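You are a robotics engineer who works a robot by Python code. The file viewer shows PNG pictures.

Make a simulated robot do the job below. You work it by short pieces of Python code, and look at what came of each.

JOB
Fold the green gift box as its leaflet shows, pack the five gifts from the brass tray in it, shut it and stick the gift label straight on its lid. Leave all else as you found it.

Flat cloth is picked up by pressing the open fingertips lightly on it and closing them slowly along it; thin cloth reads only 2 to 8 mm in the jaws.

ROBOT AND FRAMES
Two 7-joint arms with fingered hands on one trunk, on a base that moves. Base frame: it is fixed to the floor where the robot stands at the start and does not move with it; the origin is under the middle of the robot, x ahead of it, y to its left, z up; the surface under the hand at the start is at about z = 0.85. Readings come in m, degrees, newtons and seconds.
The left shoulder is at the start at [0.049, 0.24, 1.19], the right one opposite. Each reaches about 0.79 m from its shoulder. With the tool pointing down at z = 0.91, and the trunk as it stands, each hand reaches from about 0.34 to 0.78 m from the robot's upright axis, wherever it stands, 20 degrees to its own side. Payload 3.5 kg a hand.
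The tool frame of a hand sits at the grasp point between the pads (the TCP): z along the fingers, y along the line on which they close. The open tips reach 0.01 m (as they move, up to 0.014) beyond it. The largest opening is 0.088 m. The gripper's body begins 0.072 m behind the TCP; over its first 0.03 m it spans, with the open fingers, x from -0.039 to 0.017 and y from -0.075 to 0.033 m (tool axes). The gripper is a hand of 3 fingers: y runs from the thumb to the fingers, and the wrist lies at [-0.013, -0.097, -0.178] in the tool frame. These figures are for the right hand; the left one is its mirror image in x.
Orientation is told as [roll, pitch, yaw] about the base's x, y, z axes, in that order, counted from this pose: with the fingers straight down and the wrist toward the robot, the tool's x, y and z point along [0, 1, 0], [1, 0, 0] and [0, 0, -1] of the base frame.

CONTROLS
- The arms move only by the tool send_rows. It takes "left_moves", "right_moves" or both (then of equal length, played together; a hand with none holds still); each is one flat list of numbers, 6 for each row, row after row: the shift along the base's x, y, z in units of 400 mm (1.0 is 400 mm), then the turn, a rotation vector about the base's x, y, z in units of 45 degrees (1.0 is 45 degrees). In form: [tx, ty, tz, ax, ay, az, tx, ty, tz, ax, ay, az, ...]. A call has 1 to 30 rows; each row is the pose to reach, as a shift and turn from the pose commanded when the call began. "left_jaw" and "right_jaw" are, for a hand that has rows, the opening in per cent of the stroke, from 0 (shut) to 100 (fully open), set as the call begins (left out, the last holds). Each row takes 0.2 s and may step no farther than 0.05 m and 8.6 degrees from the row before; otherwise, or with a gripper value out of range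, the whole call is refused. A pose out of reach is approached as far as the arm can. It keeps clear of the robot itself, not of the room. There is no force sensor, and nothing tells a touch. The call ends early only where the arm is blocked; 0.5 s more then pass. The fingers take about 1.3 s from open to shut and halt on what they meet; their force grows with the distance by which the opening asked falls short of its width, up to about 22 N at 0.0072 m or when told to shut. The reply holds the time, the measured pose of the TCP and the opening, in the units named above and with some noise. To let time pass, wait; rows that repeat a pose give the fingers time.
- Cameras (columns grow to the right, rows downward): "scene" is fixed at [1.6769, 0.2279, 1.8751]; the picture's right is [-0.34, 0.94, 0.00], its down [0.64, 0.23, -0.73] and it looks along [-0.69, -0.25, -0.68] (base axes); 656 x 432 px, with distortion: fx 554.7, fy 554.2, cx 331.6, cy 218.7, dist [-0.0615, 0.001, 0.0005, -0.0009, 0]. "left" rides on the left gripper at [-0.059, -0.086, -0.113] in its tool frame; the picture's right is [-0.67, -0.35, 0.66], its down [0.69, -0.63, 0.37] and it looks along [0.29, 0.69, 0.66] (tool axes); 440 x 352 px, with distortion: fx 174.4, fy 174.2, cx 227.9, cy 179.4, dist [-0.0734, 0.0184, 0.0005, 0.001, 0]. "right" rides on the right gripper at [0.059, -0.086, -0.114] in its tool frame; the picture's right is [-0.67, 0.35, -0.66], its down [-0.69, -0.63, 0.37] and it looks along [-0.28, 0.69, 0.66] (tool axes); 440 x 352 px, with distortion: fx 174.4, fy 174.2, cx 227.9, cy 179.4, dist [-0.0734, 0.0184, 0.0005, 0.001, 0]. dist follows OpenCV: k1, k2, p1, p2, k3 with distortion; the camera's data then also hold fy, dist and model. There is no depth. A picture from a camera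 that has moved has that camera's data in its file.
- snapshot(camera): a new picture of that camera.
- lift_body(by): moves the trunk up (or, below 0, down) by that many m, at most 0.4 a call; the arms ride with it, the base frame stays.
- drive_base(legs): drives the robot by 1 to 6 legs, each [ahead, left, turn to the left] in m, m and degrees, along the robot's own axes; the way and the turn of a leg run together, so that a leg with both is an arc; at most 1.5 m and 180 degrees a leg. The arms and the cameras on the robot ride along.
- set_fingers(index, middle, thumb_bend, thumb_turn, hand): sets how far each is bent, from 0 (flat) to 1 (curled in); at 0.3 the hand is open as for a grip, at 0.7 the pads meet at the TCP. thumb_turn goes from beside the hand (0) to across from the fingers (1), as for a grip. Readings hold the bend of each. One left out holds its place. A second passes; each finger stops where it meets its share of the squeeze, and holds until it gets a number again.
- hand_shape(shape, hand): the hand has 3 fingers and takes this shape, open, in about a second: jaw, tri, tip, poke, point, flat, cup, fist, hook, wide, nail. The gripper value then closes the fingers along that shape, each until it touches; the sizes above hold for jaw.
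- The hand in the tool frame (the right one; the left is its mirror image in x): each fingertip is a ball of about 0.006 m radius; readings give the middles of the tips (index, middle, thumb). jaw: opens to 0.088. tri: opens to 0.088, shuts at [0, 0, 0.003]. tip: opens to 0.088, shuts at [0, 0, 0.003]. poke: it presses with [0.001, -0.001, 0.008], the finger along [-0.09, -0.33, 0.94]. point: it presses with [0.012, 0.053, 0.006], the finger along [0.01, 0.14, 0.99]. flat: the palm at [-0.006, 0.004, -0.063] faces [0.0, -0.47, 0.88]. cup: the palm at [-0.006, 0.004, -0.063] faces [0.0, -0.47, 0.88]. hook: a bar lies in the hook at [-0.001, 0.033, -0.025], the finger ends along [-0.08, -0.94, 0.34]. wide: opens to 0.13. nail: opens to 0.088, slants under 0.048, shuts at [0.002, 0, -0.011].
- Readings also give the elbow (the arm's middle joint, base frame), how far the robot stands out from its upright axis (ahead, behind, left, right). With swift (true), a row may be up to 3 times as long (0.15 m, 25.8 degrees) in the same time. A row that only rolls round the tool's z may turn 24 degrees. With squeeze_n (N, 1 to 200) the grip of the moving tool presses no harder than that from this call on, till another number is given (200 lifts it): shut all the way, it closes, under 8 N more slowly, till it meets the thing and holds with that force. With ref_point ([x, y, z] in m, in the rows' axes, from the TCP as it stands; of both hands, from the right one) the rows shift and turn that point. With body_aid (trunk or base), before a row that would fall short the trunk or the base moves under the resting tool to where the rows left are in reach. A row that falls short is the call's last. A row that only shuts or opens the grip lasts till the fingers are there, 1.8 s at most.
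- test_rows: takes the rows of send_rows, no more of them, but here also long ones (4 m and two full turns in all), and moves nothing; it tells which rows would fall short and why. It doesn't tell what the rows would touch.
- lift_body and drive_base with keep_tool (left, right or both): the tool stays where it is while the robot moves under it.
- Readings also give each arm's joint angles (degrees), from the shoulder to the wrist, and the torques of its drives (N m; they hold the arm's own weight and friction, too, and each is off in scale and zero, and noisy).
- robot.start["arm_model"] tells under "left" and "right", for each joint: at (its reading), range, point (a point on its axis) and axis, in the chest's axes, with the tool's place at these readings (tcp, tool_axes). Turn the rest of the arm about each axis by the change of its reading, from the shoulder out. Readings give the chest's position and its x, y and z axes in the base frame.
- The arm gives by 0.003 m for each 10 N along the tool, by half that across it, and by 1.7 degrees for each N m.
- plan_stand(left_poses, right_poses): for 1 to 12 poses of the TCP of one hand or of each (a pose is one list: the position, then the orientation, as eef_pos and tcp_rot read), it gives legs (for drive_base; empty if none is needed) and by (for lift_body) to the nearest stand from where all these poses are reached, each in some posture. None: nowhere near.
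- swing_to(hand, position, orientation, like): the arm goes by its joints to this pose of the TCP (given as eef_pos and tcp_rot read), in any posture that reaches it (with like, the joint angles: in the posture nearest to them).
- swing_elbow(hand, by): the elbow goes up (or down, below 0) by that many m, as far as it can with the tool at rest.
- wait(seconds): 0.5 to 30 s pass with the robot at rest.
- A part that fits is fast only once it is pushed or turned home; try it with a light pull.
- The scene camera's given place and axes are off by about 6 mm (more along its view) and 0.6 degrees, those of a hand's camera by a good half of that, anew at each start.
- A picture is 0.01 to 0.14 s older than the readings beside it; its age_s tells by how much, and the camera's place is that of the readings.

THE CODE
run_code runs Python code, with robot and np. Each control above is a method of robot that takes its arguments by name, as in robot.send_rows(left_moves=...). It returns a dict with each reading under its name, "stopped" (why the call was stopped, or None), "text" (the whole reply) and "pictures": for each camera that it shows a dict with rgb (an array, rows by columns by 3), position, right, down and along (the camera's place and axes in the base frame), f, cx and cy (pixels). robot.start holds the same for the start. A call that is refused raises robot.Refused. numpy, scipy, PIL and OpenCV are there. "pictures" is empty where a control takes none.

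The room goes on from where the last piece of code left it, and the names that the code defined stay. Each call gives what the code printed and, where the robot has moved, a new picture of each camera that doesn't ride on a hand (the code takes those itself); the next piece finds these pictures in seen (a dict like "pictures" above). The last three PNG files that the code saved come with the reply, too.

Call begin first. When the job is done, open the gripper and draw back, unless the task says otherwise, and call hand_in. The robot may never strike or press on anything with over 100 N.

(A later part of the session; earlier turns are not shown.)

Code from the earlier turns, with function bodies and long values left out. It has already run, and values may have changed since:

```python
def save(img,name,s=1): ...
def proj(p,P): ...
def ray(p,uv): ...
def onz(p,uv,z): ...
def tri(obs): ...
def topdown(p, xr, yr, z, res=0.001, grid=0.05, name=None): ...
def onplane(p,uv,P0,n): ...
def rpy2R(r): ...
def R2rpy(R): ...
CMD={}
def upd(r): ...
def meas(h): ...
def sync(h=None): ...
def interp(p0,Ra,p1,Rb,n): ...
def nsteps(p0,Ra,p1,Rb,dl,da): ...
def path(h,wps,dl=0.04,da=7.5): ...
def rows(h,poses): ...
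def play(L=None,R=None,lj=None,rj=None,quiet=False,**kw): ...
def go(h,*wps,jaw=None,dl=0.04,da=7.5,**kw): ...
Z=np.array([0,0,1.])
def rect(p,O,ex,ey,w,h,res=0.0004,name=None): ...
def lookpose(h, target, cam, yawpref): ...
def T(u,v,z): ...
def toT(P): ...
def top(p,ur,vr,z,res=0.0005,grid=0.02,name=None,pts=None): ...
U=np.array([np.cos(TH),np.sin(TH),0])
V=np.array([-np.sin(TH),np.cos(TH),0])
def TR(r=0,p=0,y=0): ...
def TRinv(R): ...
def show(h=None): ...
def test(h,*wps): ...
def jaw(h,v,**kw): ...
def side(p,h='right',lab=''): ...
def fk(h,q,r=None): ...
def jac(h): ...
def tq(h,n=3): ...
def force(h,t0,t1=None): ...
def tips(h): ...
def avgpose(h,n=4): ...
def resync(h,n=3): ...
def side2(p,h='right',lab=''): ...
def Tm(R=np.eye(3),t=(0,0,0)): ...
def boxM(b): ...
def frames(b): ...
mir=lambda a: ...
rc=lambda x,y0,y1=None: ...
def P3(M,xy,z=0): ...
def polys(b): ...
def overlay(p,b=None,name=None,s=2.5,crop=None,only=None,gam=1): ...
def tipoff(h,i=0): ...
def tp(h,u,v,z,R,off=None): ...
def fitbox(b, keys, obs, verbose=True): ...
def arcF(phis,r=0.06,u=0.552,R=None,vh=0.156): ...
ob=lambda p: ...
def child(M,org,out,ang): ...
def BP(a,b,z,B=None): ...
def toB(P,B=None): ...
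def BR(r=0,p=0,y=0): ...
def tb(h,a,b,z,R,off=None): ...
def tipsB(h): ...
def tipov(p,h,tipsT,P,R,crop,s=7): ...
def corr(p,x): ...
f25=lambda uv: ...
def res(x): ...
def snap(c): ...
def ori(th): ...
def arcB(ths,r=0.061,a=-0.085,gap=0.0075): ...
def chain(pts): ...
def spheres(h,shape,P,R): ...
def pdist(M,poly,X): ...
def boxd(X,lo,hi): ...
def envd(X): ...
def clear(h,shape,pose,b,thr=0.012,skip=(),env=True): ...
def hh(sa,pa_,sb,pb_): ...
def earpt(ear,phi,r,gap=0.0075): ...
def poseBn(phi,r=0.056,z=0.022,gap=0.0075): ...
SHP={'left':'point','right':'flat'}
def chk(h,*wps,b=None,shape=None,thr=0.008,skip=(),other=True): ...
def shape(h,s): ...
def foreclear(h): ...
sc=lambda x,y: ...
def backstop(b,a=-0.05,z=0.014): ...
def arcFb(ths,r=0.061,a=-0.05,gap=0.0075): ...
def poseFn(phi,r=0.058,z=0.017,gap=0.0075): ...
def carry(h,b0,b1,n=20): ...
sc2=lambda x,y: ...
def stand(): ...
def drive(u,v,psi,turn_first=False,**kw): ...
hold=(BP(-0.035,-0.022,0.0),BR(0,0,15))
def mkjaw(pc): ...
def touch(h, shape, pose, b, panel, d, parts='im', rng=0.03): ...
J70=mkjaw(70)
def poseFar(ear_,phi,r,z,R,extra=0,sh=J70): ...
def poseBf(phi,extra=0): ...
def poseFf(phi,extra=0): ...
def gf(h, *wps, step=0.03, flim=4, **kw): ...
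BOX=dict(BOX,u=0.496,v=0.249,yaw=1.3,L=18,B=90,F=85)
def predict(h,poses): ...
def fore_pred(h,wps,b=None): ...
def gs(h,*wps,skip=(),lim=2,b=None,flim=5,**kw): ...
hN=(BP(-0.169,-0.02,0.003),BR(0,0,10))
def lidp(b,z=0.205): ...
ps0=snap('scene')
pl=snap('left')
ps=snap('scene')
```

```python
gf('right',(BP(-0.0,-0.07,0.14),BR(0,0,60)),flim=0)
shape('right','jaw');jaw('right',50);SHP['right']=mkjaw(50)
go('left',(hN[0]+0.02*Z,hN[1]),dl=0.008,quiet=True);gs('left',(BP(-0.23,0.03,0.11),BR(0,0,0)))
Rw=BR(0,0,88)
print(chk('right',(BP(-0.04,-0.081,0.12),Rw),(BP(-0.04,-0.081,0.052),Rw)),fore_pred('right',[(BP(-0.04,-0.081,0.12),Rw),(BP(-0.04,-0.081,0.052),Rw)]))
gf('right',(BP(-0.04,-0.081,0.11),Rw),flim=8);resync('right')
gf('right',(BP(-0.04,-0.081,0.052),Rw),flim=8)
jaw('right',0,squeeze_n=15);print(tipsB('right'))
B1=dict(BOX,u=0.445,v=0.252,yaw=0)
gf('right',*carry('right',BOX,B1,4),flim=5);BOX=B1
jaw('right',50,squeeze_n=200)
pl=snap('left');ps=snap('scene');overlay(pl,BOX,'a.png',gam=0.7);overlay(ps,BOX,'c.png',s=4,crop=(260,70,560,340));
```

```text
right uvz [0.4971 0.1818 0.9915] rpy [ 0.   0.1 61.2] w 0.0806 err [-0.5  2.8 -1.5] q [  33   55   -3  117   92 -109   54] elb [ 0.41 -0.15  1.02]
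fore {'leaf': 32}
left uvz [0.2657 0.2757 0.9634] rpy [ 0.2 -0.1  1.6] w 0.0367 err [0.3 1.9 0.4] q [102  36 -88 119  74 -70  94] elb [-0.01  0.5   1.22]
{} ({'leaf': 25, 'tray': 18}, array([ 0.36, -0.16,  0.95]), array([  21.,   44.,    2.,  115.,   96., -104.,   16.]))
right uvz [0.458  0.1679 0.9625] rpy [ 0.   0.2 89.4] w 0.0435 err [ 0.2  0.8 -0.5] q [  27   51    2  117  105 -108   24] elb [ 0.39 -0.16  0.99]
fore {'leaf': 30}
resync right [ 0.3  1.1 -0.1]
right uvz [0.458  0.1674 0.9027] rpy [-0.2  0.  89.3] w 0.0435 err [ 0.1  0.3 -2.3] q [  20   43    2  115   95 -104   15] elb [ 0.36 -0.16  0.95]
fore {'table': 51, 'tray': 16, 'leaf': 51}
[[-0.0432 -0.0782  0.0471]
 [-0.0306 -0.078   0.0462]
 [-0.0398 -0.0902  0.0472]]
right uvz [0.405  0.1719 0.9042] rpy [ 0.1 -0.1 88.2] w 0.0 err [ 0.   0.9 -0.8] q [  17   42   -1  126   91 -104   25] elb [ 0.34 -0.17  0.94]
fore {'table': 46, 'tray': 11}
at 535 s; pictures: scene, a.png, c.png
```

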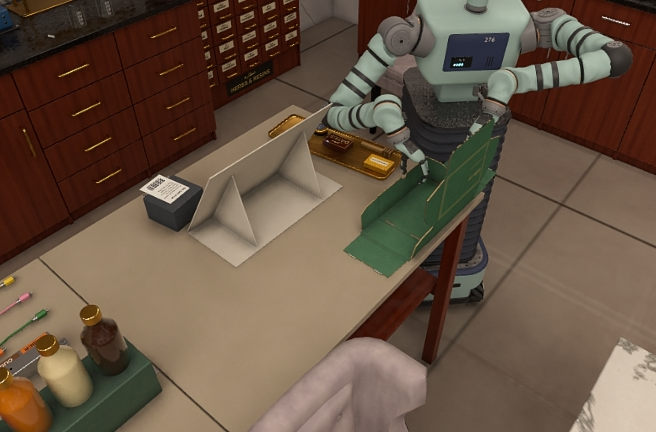

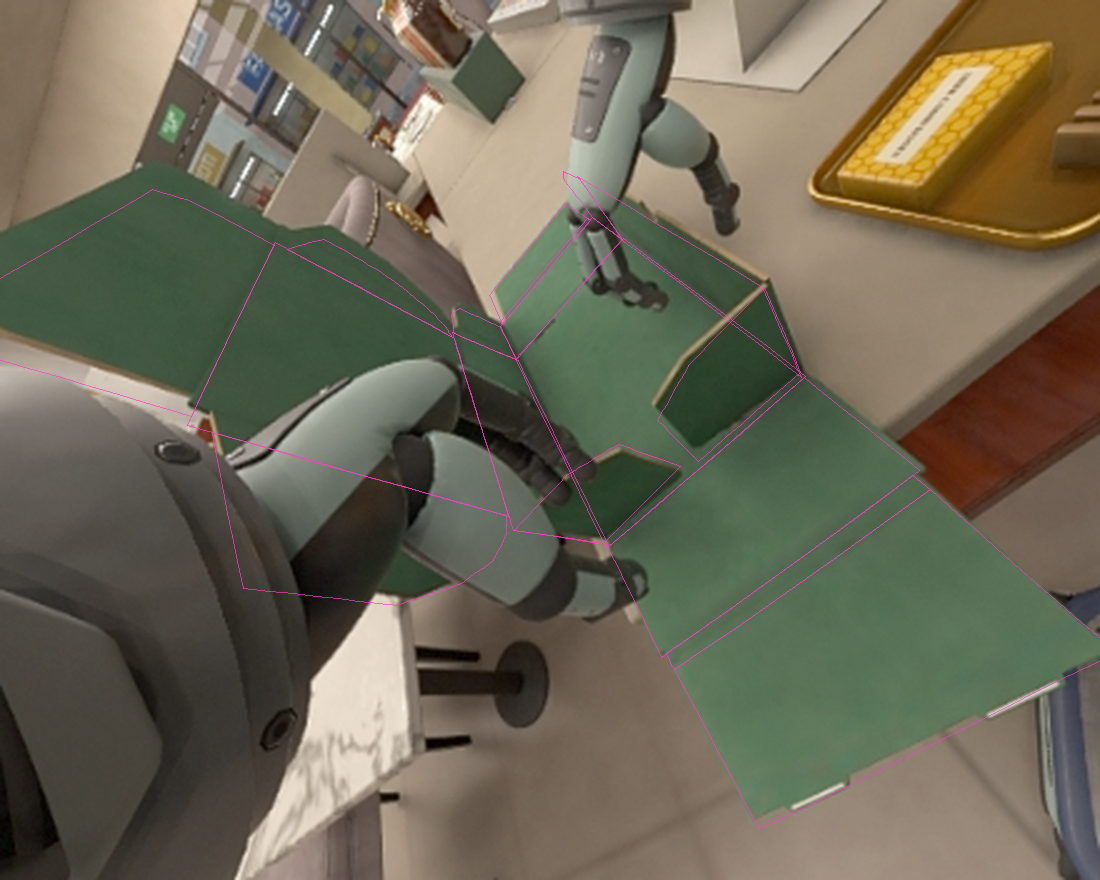

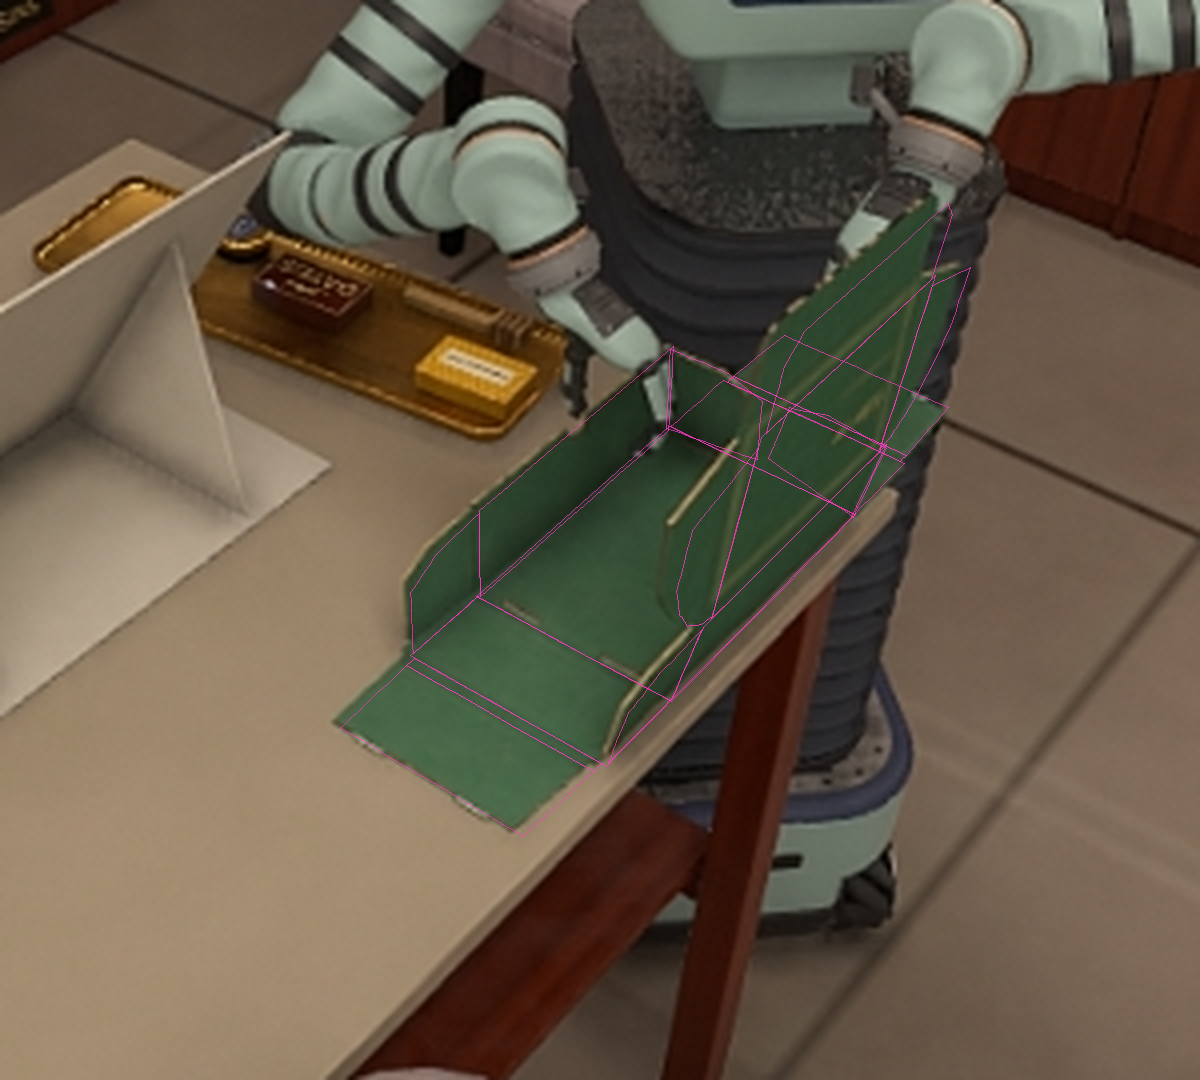

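```python
BOX.update(u=0.446,v=0.2505,yaw=-0.9,B=83,L=7,F=84)
gf('right',(BP(-0.04,-0.081,0.12),Rw),(BP(0.09,-0.07,0.12),BR(0,0,55)),flim=6)
jaw('right',70);SHP['right']=J70
shape('left','jaw')
hold=(BP(-0.035,-0.02,0.0),BR(0,0,12))
print(chk('left',(BP(-0.15,-0.02,0.10),hold[1]),(hold[0]+0.10*Z,hold[1]),(hold[0]+0.02*Z,hold[1])),fore_pred('left',[(hold[0]+0.10*Z,hold[1]),hold]))
test('left',(BP(-0.15,-0.02,0.10),hold[1]),(hold[0]+0.10*Z,hold[1]),hold)
gf('left',(BP(-0.15,-0.02,0.10),hold[1]),(hold[0]+0.10*Z,hold[1]),(hold[0]+0.025*Z,hold[1]),flim=10)
tl0=resync('left')
overlay(snap('right'),BOX,'b.png',gam=0.7);overlay(snap('left'),BOX,'a.png',gam=0.7);
```

```text
right uvz [0.5332 0.1792 0.9709] rpy [ 0.1  0.1 54.3] w 0.0436 err [-1.7  0.1 -2.1] q [  32   51   -1  111   84 -108   53] elb [ 0.4  -0.14  1.  ]
fore {'leaf': 23}
{} ({'Dn': 23}, array([0.09, 0.38, 1.13]), array([ 95.,   3., -93.,  71.,  68., -61.,  89.]))
every row is in reach
left uvz [0.4103 0.2311 0.8773] rpy [ 0.2 -0.1 11. ] w 0.0852 err [-0.4  0.1 -0.7] q [ 97   5 -91  74  71 -64  89] elb [0.09 0.39 1.14]
fore {'Dn': 32}
resync left [-0.2  0.2 -0.5]
at 551 s; pictures: scene, b.png, a.png
```

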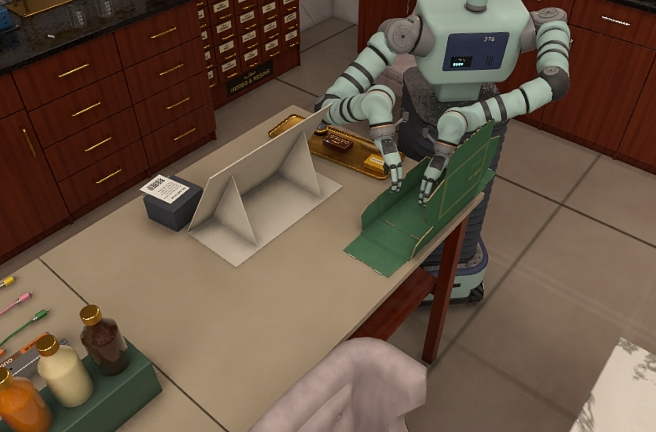

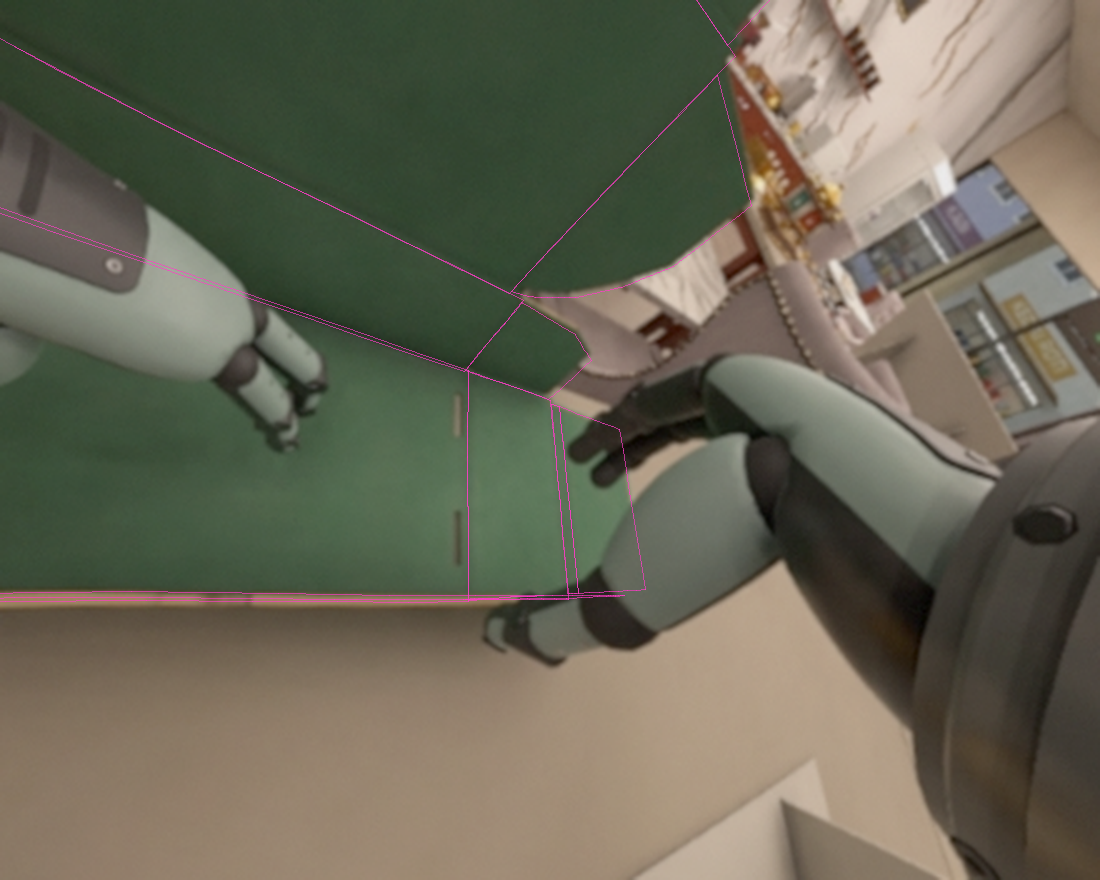

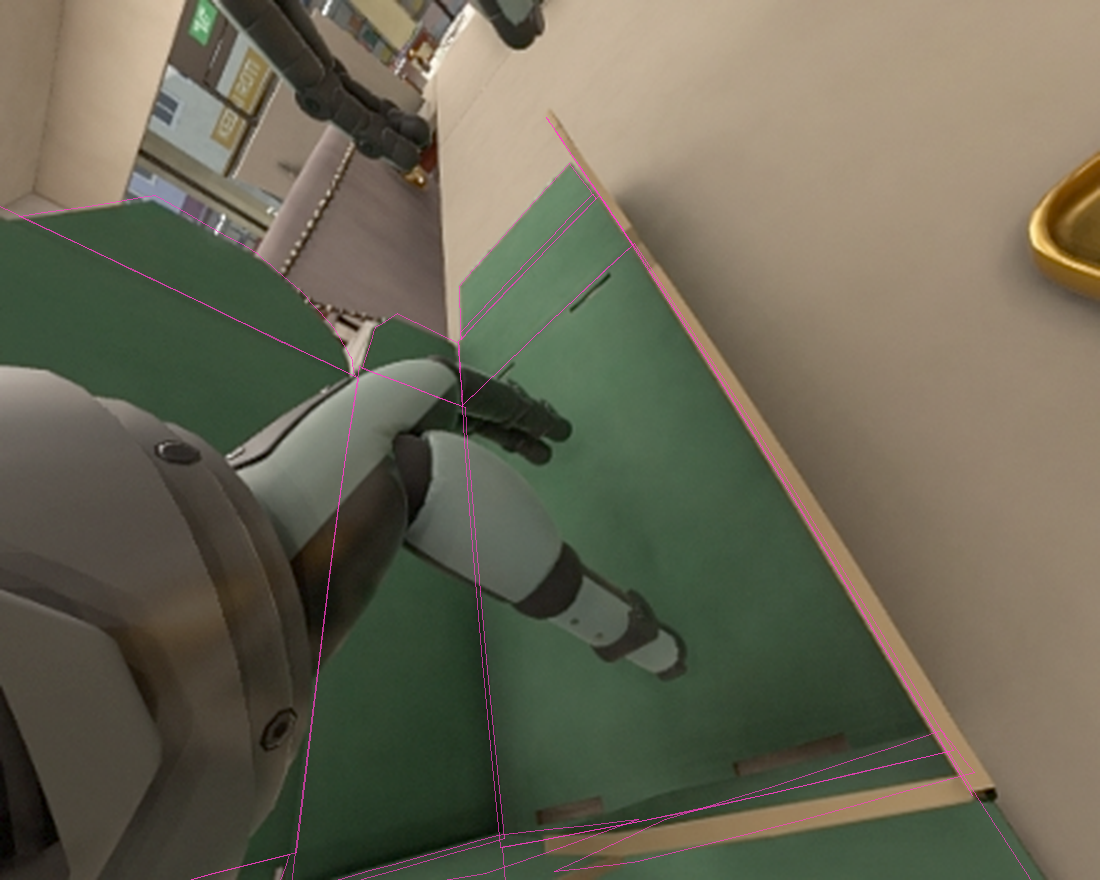

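```python
go('left',(hold[0]+0.004*Z,hold[1]),dl=0.005);print(force('left',tl0),tipsB('left'))
ps0=poseBf(0,-0.006)
W=[(BP(0.16,-0.02,0.10),ps0[1]),(ps0[0]+0.04*U-0.04*V+0.01*Z,ps0[1]),(ps0[0]+0.04*U,ps0[1]),ps0]
print(chk('right',*W),fore_pred('right',W));test('right',*W)
```

```text
left uvz [0.4115 0.2301 0.8612] rpy [ 0.  -0.5 11.5] w 0.0846 err [ 0.8 -1.   4.2] q [ 95   3 -92  71  68 -62  89] elb [0.09 0.38 1.13]
[ -0.62715159   0.00107188 -12.17023743] [[ 0.0152 -0.0155  0.0064]
 [ 0.0127 -0.0002  0.0053]
 [-0.0827 -0.0317  0.0077]]
{('palm', 'Df'): 5, ('i', 'Bf'): 5, ('i', 'Df'): 7} ({'leaf': 20, 'tray': 33}, array([ 0.37, -0.02,  0.97]), array([ 43.,  29.,  -3.,  73.,  54., -65.,   9.]))
every row is in reach
at 552 s; pictures: scene
```

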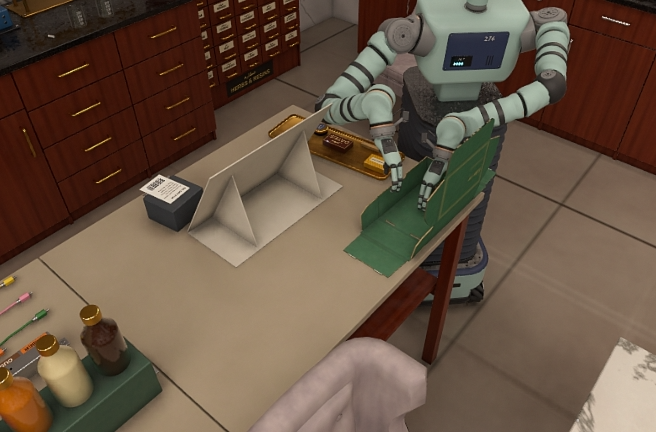

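```python
go('left',(hold[0]+0.002*Z,hold[1]),dl=0.005,quiet=True)
gf('right',*W[:3],flim=6);tr0=resync('right');gf('right',W[3],step=0.015);print(tipsB('right'))
overlay(snap('right'),BOX,'b.png',gam=0.7);overlay(snap('scene'),BOX,'c.png',s=4,crop=(260,70,560,340));
```

```text
right uvz [0.6585 0.3201 0.8833] rpy [ -0.4 -15.8  59.3] w 0.0596 err [-0.3 -1.1 -1.9] q [ 50  31  -3  60  58 -60   0] elb [ 0.39 -0.    0.99]
fore {'F': 47, 'Ff': 49}
resync right [-0.3 -1.  -1.8]
right uvz [0.6183 0.323  0.8851] rpy [  0.1 -16.   59. ] w 0.0596 err [-0.5  1.8 -0.1] q [ 44  29  -4  73  54 -64  10] elb [ 0.37 -0.02  0.97]
fore {'tray': 37, 'F': 43}
[[0.1847 0.1089 0.0387]
 [0.1969 0.1012 0.039 ]
 [0.1537 0.0451 0.0199]]
at 568 s; pictures: scene, b.png, c.png
```

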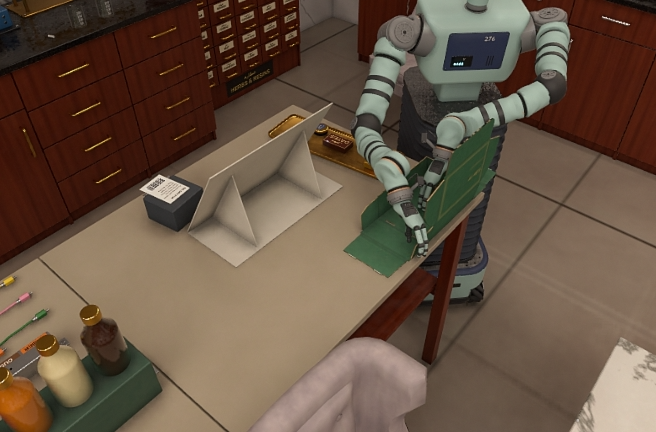

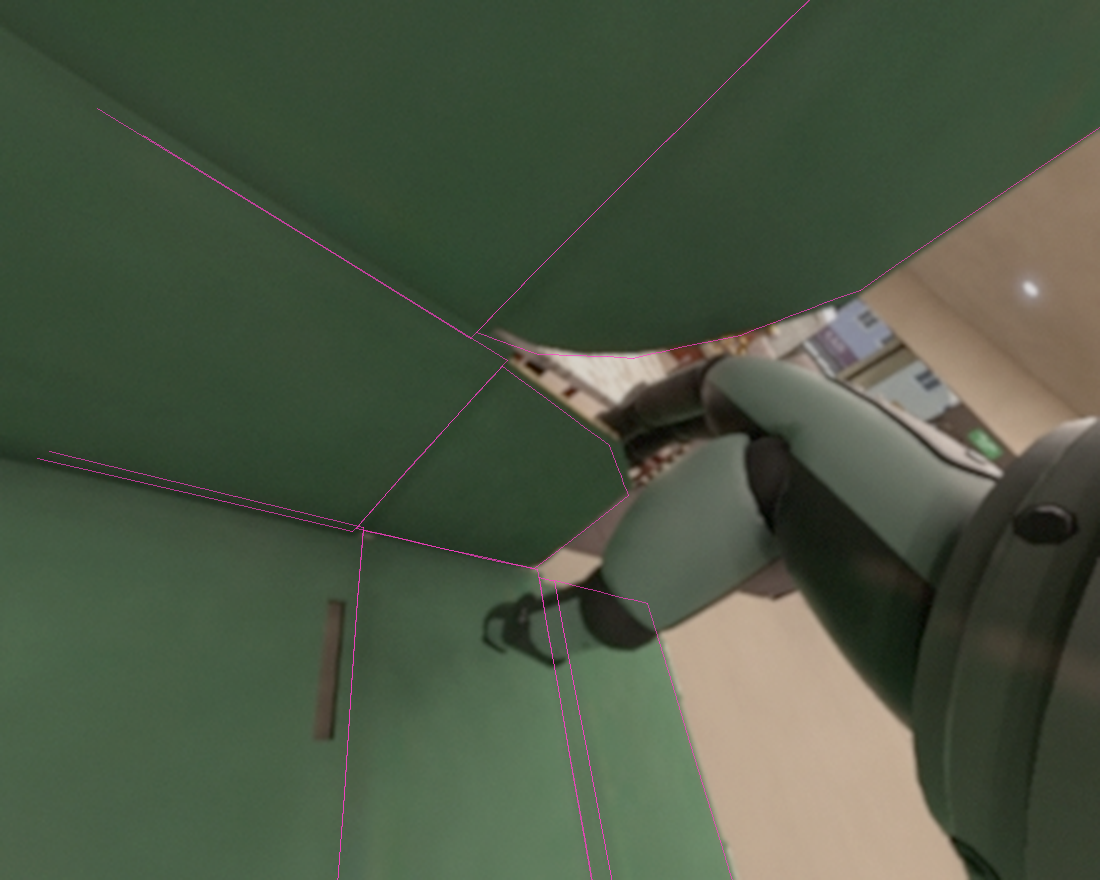

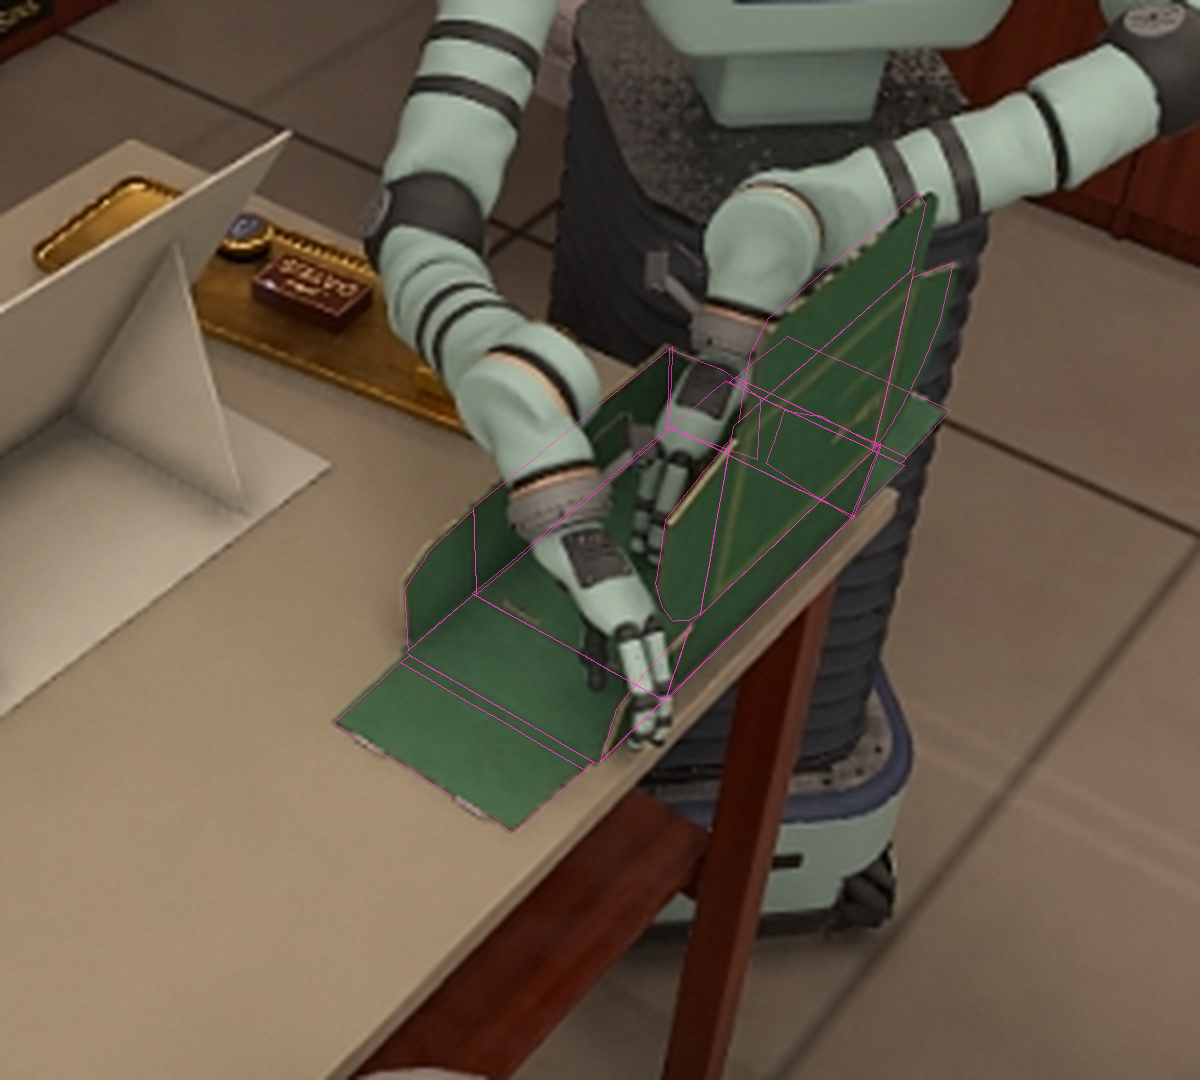

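```python
BOX['B']=91
go('right',*[poseBf(x) for x in range(0,41,5)],dl=0.006);print(tipsB('right'),foreclear('right'),foreclear('left'))
overlay(snap('right'),dict(BOX,Bf=38),'b.png',gam=0.7);overlay(snap('left'),dict(BOX,Bf=38),'a.png',gam=0.7);
```

```text
right uvz [0.5997 0.2638 0.8938] rpy [ 0.1 -3.1 52.4] w 0.0596 err [-0.1  0.5  0.6] q [ 41  32  -2  83  59 -90  30] elb [ 0.38 -0.04  0.97]
[[ 0.1708  0.0474  0.0397]
 [ 0.1823  0.0398  0.0399]
 [ 0.1315 -0.0137  0.0367]] {'tray': 33} {'L': 40, 'Dn': 6, 'K': 45}
at 576 s; pictures: scene, b.png, a.png
```

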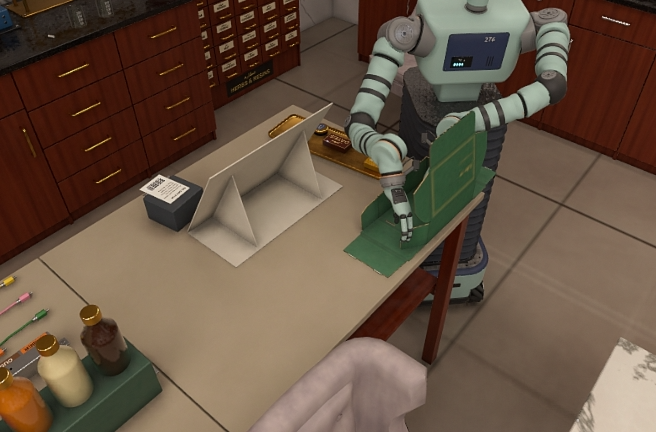

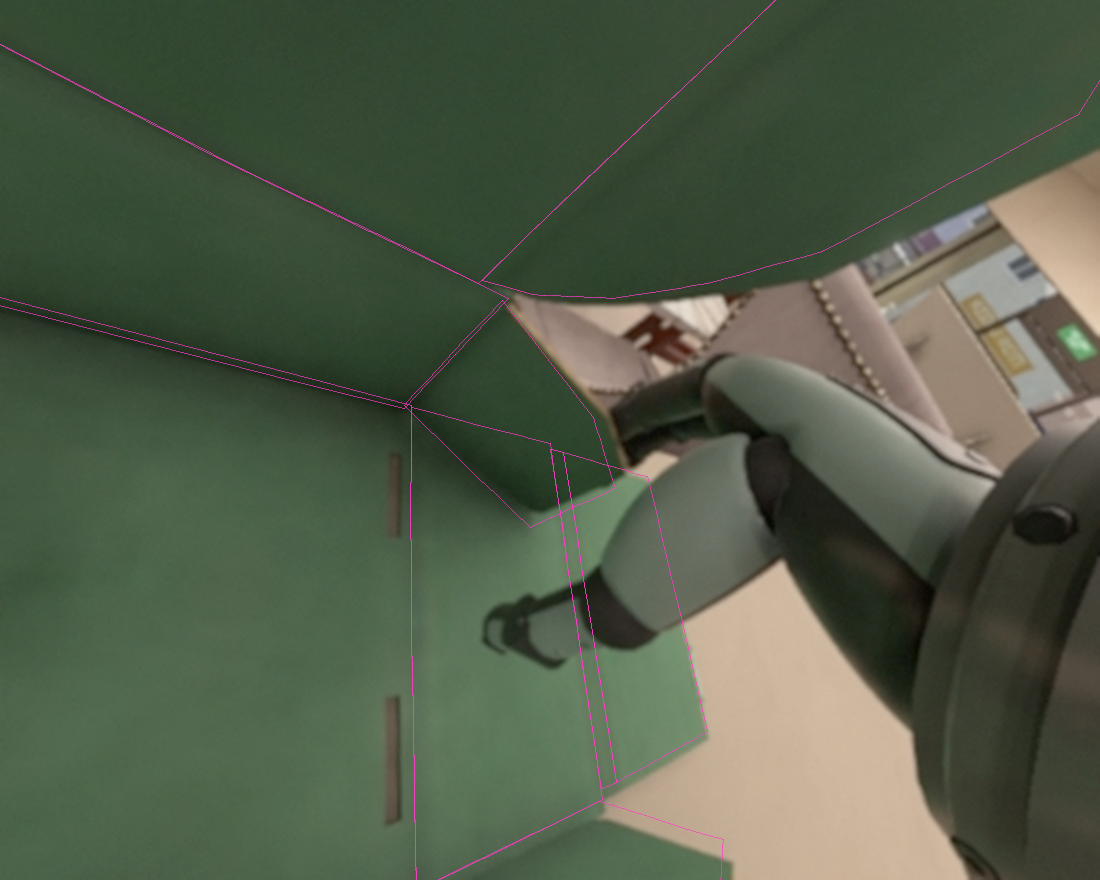

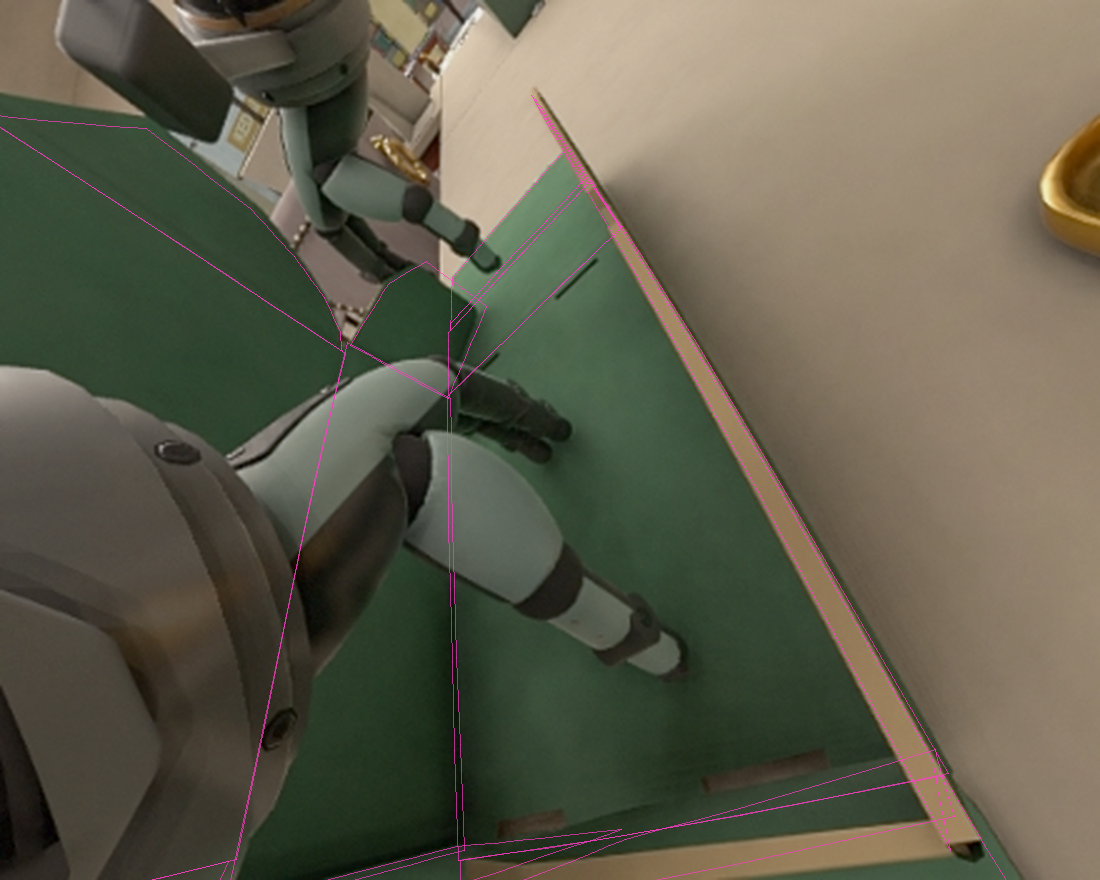

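```python
BOX['L']=9
W=[poseBf(x) for x in range(45,136,6)];print(chk('right',*W,skip=('Bf',)),fore_pred('right',W))
go('right',*W,dl=0.006);print(tipsB('right'),foreclear('right'))
overlay(snap('left'),dict(BOX,Bf=127),'a.png',gam=0.7)
go('right',*[poseBf(x) for x in range(125,64,-10)],dl=0.01)
pr=snap('right');pl=snap('left');overlay(pr,dict(BOX,Bf=90),'b.png',gam=0.7);overlay(pl,dict(BOX,Bf=90),'c.png',gam=0.7);
```

```text
{} ({'tray': 14}, array([ 0.37, -0.08,  0.95]), array([  34.,   34.,   -2.,   98.,   75., -100.,   24.]))
right uvz [0.5235 0.2436 0.8961] rpy [ 0.1 -0.3 70.8] w 0.0605 err [ 1.6 -0.1  0.8] q [  34   34   -2   98   75 -100   24] elb [ 0.37 -0.07  0.95]
[[ 0.0844  0.0307  0.0389]
 [ 0.0975  0.0253  0.0401]
 [ 0.066  -0.0407  0.0408]] {'table': 52, 'tray': 17}
right uvz [0.5799 0.2463 0.8961] rpy [ 0.3 -0.3 50.7] w 0.0584 err [0.4 1.6 0.8] q [ 38  33  -2  90  61 -97  37] elb [ 0.37 -0.05  0.96]
at 582 s; pictures: scene, a.png, b.png, c.png
```

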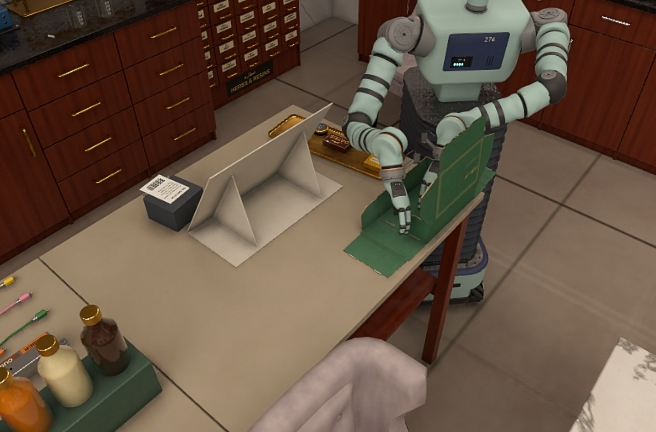

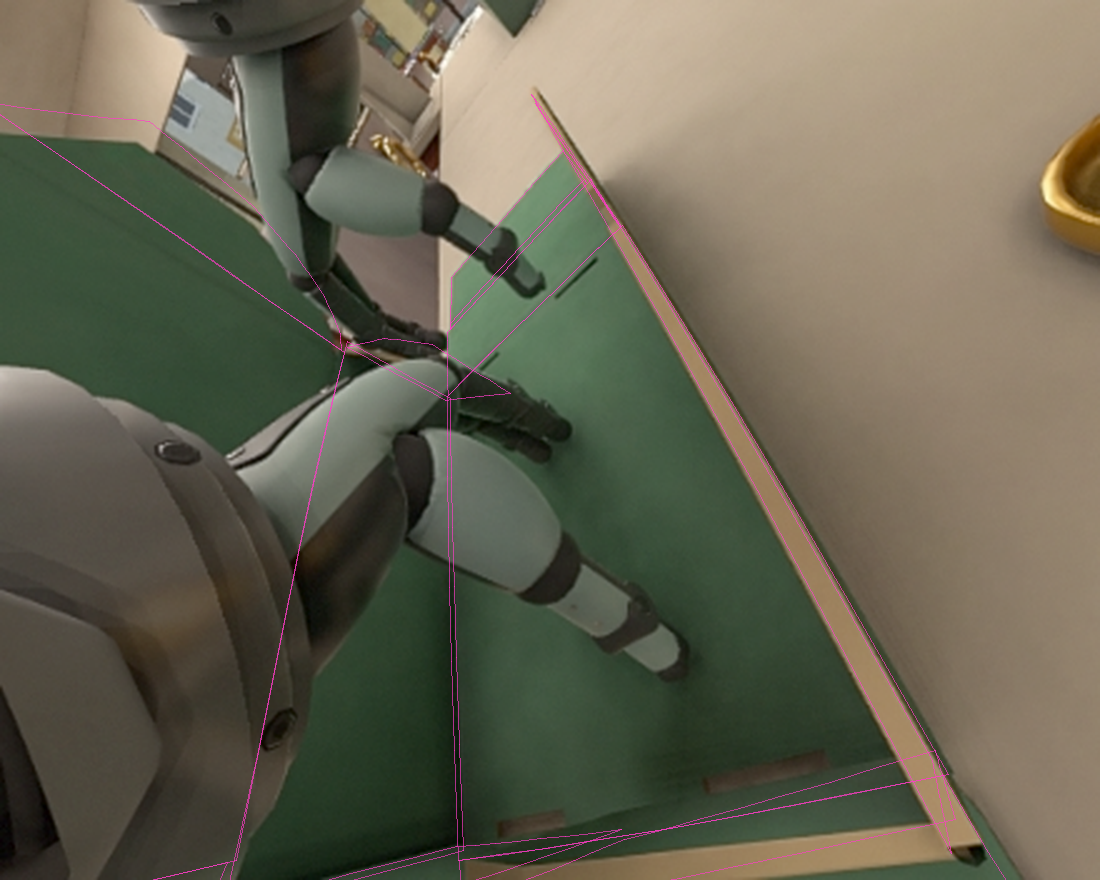

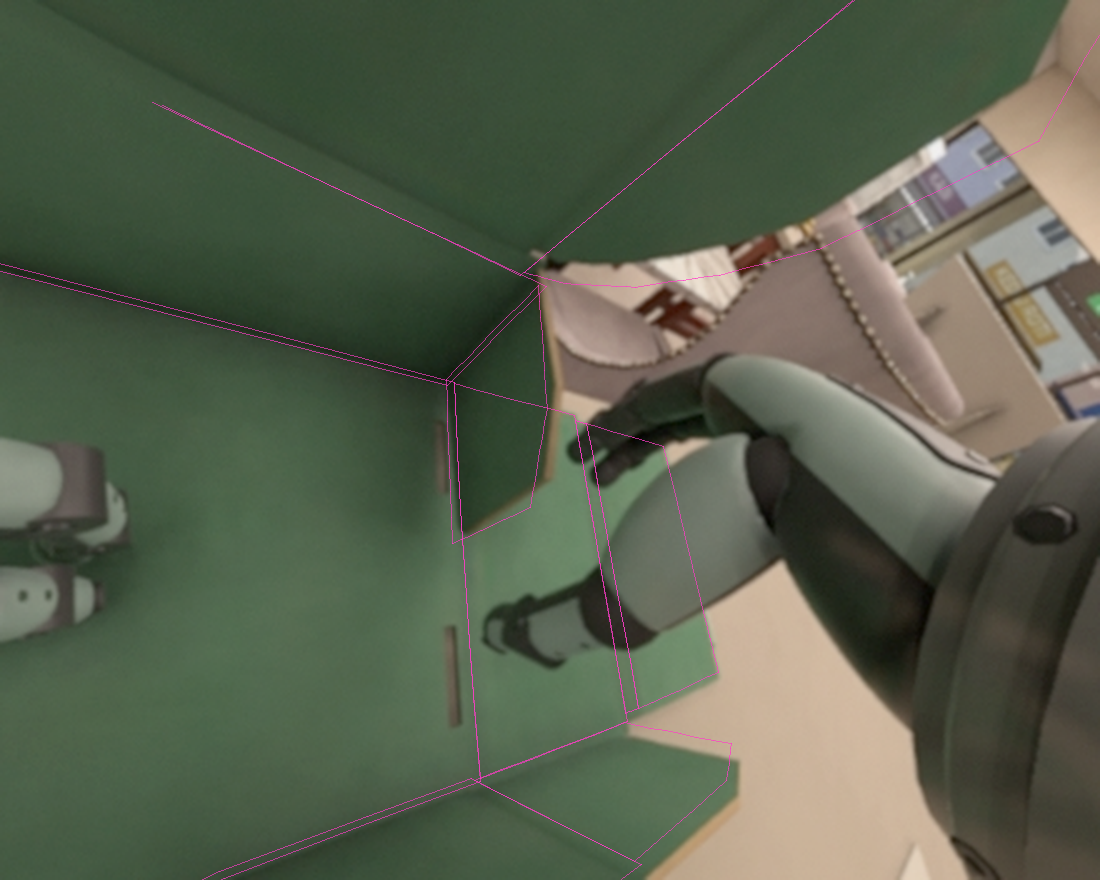

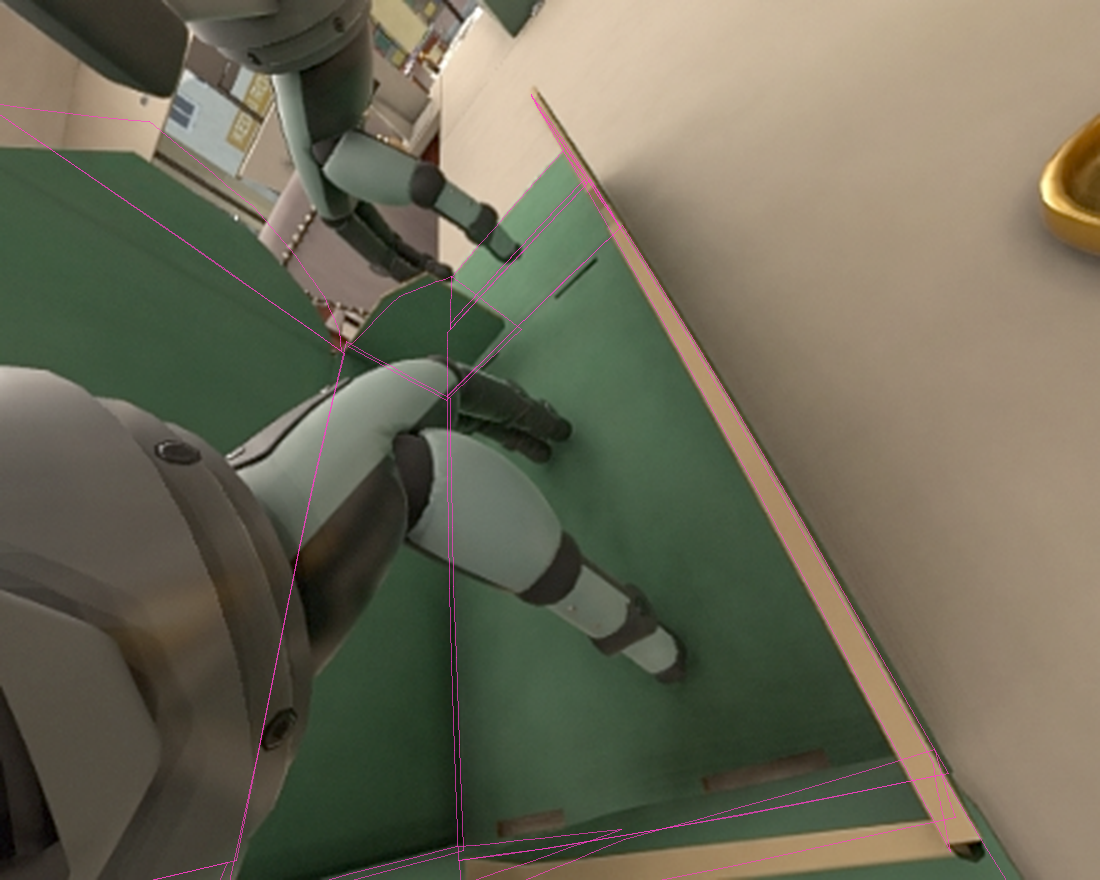

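```python
BOX.update(Bf=86,B=85,L=8,F=82)
gs('right',(CMD['right'][0]+0.012*U+0.055*Z,None),dl=0.02)
shape('right','jaw')
ps0=poseFf(0,-0.008)
W=[(ps0[0]+0.055*Z,ps0[1]),ps0];print(chk('right',*W),fore_pred('right',W))
gf('right',*W,flim=6);resync('right');print(tipsB('right'))
BOX['F']=90
W=[poseFf(x) for x in range(0,127,6)];print(chk('right',*W,skip=('Ff',)),fore_pred('right',W))
go('right',*W[:8],dl=0.006);print(tipsB('right'),foreclear('right'))
overlay(snap('left'),dict(BOX,Ff=36),'a.png',gam=0.7);overlay(snap('scene'),dict(BOX,Ff=36),'c.png',s=4,crop=(260,70,560,340));
```

```text
near right {} fore {'tray': 32} [ 0.39 -0.04  0.99]
right uvz [0.5914 0.2449 0.9516] rpy [ 0.4 -0.4 50.9] w 0.0584 err [-0.1  0.2  1.3] q [  44   35    1   89   67 -106   40] elb [ 0.39 -0.04  0.99]
{('i', 'Ff'): 8} ({'tray': 2, 'leaf': 33, 'table': 37}, array([ 0.35, -0.13,  0.94]), array([  24.,   36.,    6.,  108.,   55., -114.,   71.]))
right uvz [0.5782 0.1252 0.8981] rpy [ 0.2 -0.5 18.8] w 0.085 err [-0.5  0.   3.1] q [  24   36    6  108   55 -114   71] elb [ 0.34 -0.13  0.94]
Traceback (most recent call last):
  File "code83", line 7, in <module>
    gf('right',*W,flim=6);resync('right');print(tipsB('right'))
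    ~~^^^^^^^^^^^^^^^^^^^
  File "code68", line 11, in gf
    show(h);raise Exception('forearm near %s'%fc)
            ^^^^^^^^^^^^^^^^^^^^^^^^^^^^^^^^^^^^^
Exception: forearm near {'table': 37, 'tray': 2}
at 589 s; pictures: scene
```

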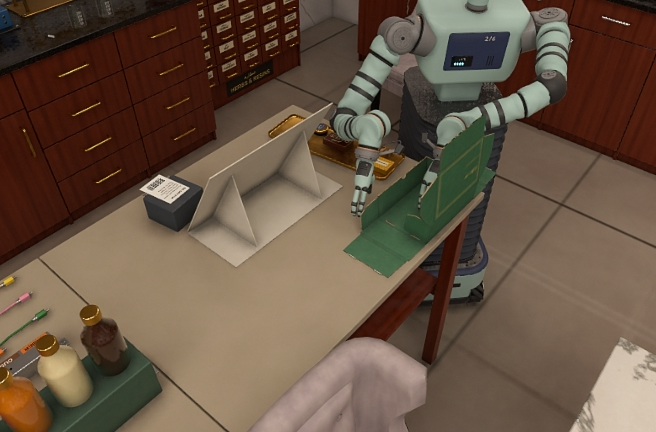

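```python
r=upd(robot.swing_elbow(hand='right',by=0.035));show('right');print(foreclear('right'))
resync('right');print(tipsB('right'))
BOX['F']=90
W=[poseFf(x) for x in range(0,127,6)];print(chk('right',*W,skip=('Ff',)),fore_pred('right',W))
go('right',*W[:8],dl=0.006);print(tipsB('right'),foreclear('right'))
overlay(snap('left'),dict(BOX,Ff=36),'a.png',gam=0.7);overlay(snap('scene'),dict(BOX,Ff=36),'c.png',s=4,crop=(260,70,560,340));
```

```text
right uvz [0.5788 0.1254 0.8959] rpy [ 0.3 -0.4 18.8] w 0.085 err [0.1 0.3 0.9] q [  24   46   -1  108   60 -109   78] elb [ 0.37 -0.16  0.96]
{'tray': 32, 'leaf': 42}
resync right [0.2 0.1 1. ]
[[ 0.1811 -0.1019  0.0419]
 [ 0.1834 -0.1146  0.0409]
 [ 0.0875 -0.1405  0.0413]]
{('t', 'F'): 5} ({'tray': 30, 'leaf': 29}, array([ 0.37, -0.15,  0.97]), array([ 25.,  48.,  -6., 109.,  74., -93.,  40.]))
right uvz [0.5785 0.1703 0.8942] rpy [-0.   0.3 38.7] w 0.0846 err [-1.1  1.8 -0.8] q [ 29  46  -5 101  65 -97  55] elb [ 0.38 -0.14  0.97]
[[ 0.1636 -0.047   0.0367]
 [ 0.1766 -0.0535  0.0384]
 [ 0.0952 -0.1105  0.0401]] {'tray': 42, 'leaf': 36}
at 594 s; pictures: scene, a.png, c.png
```

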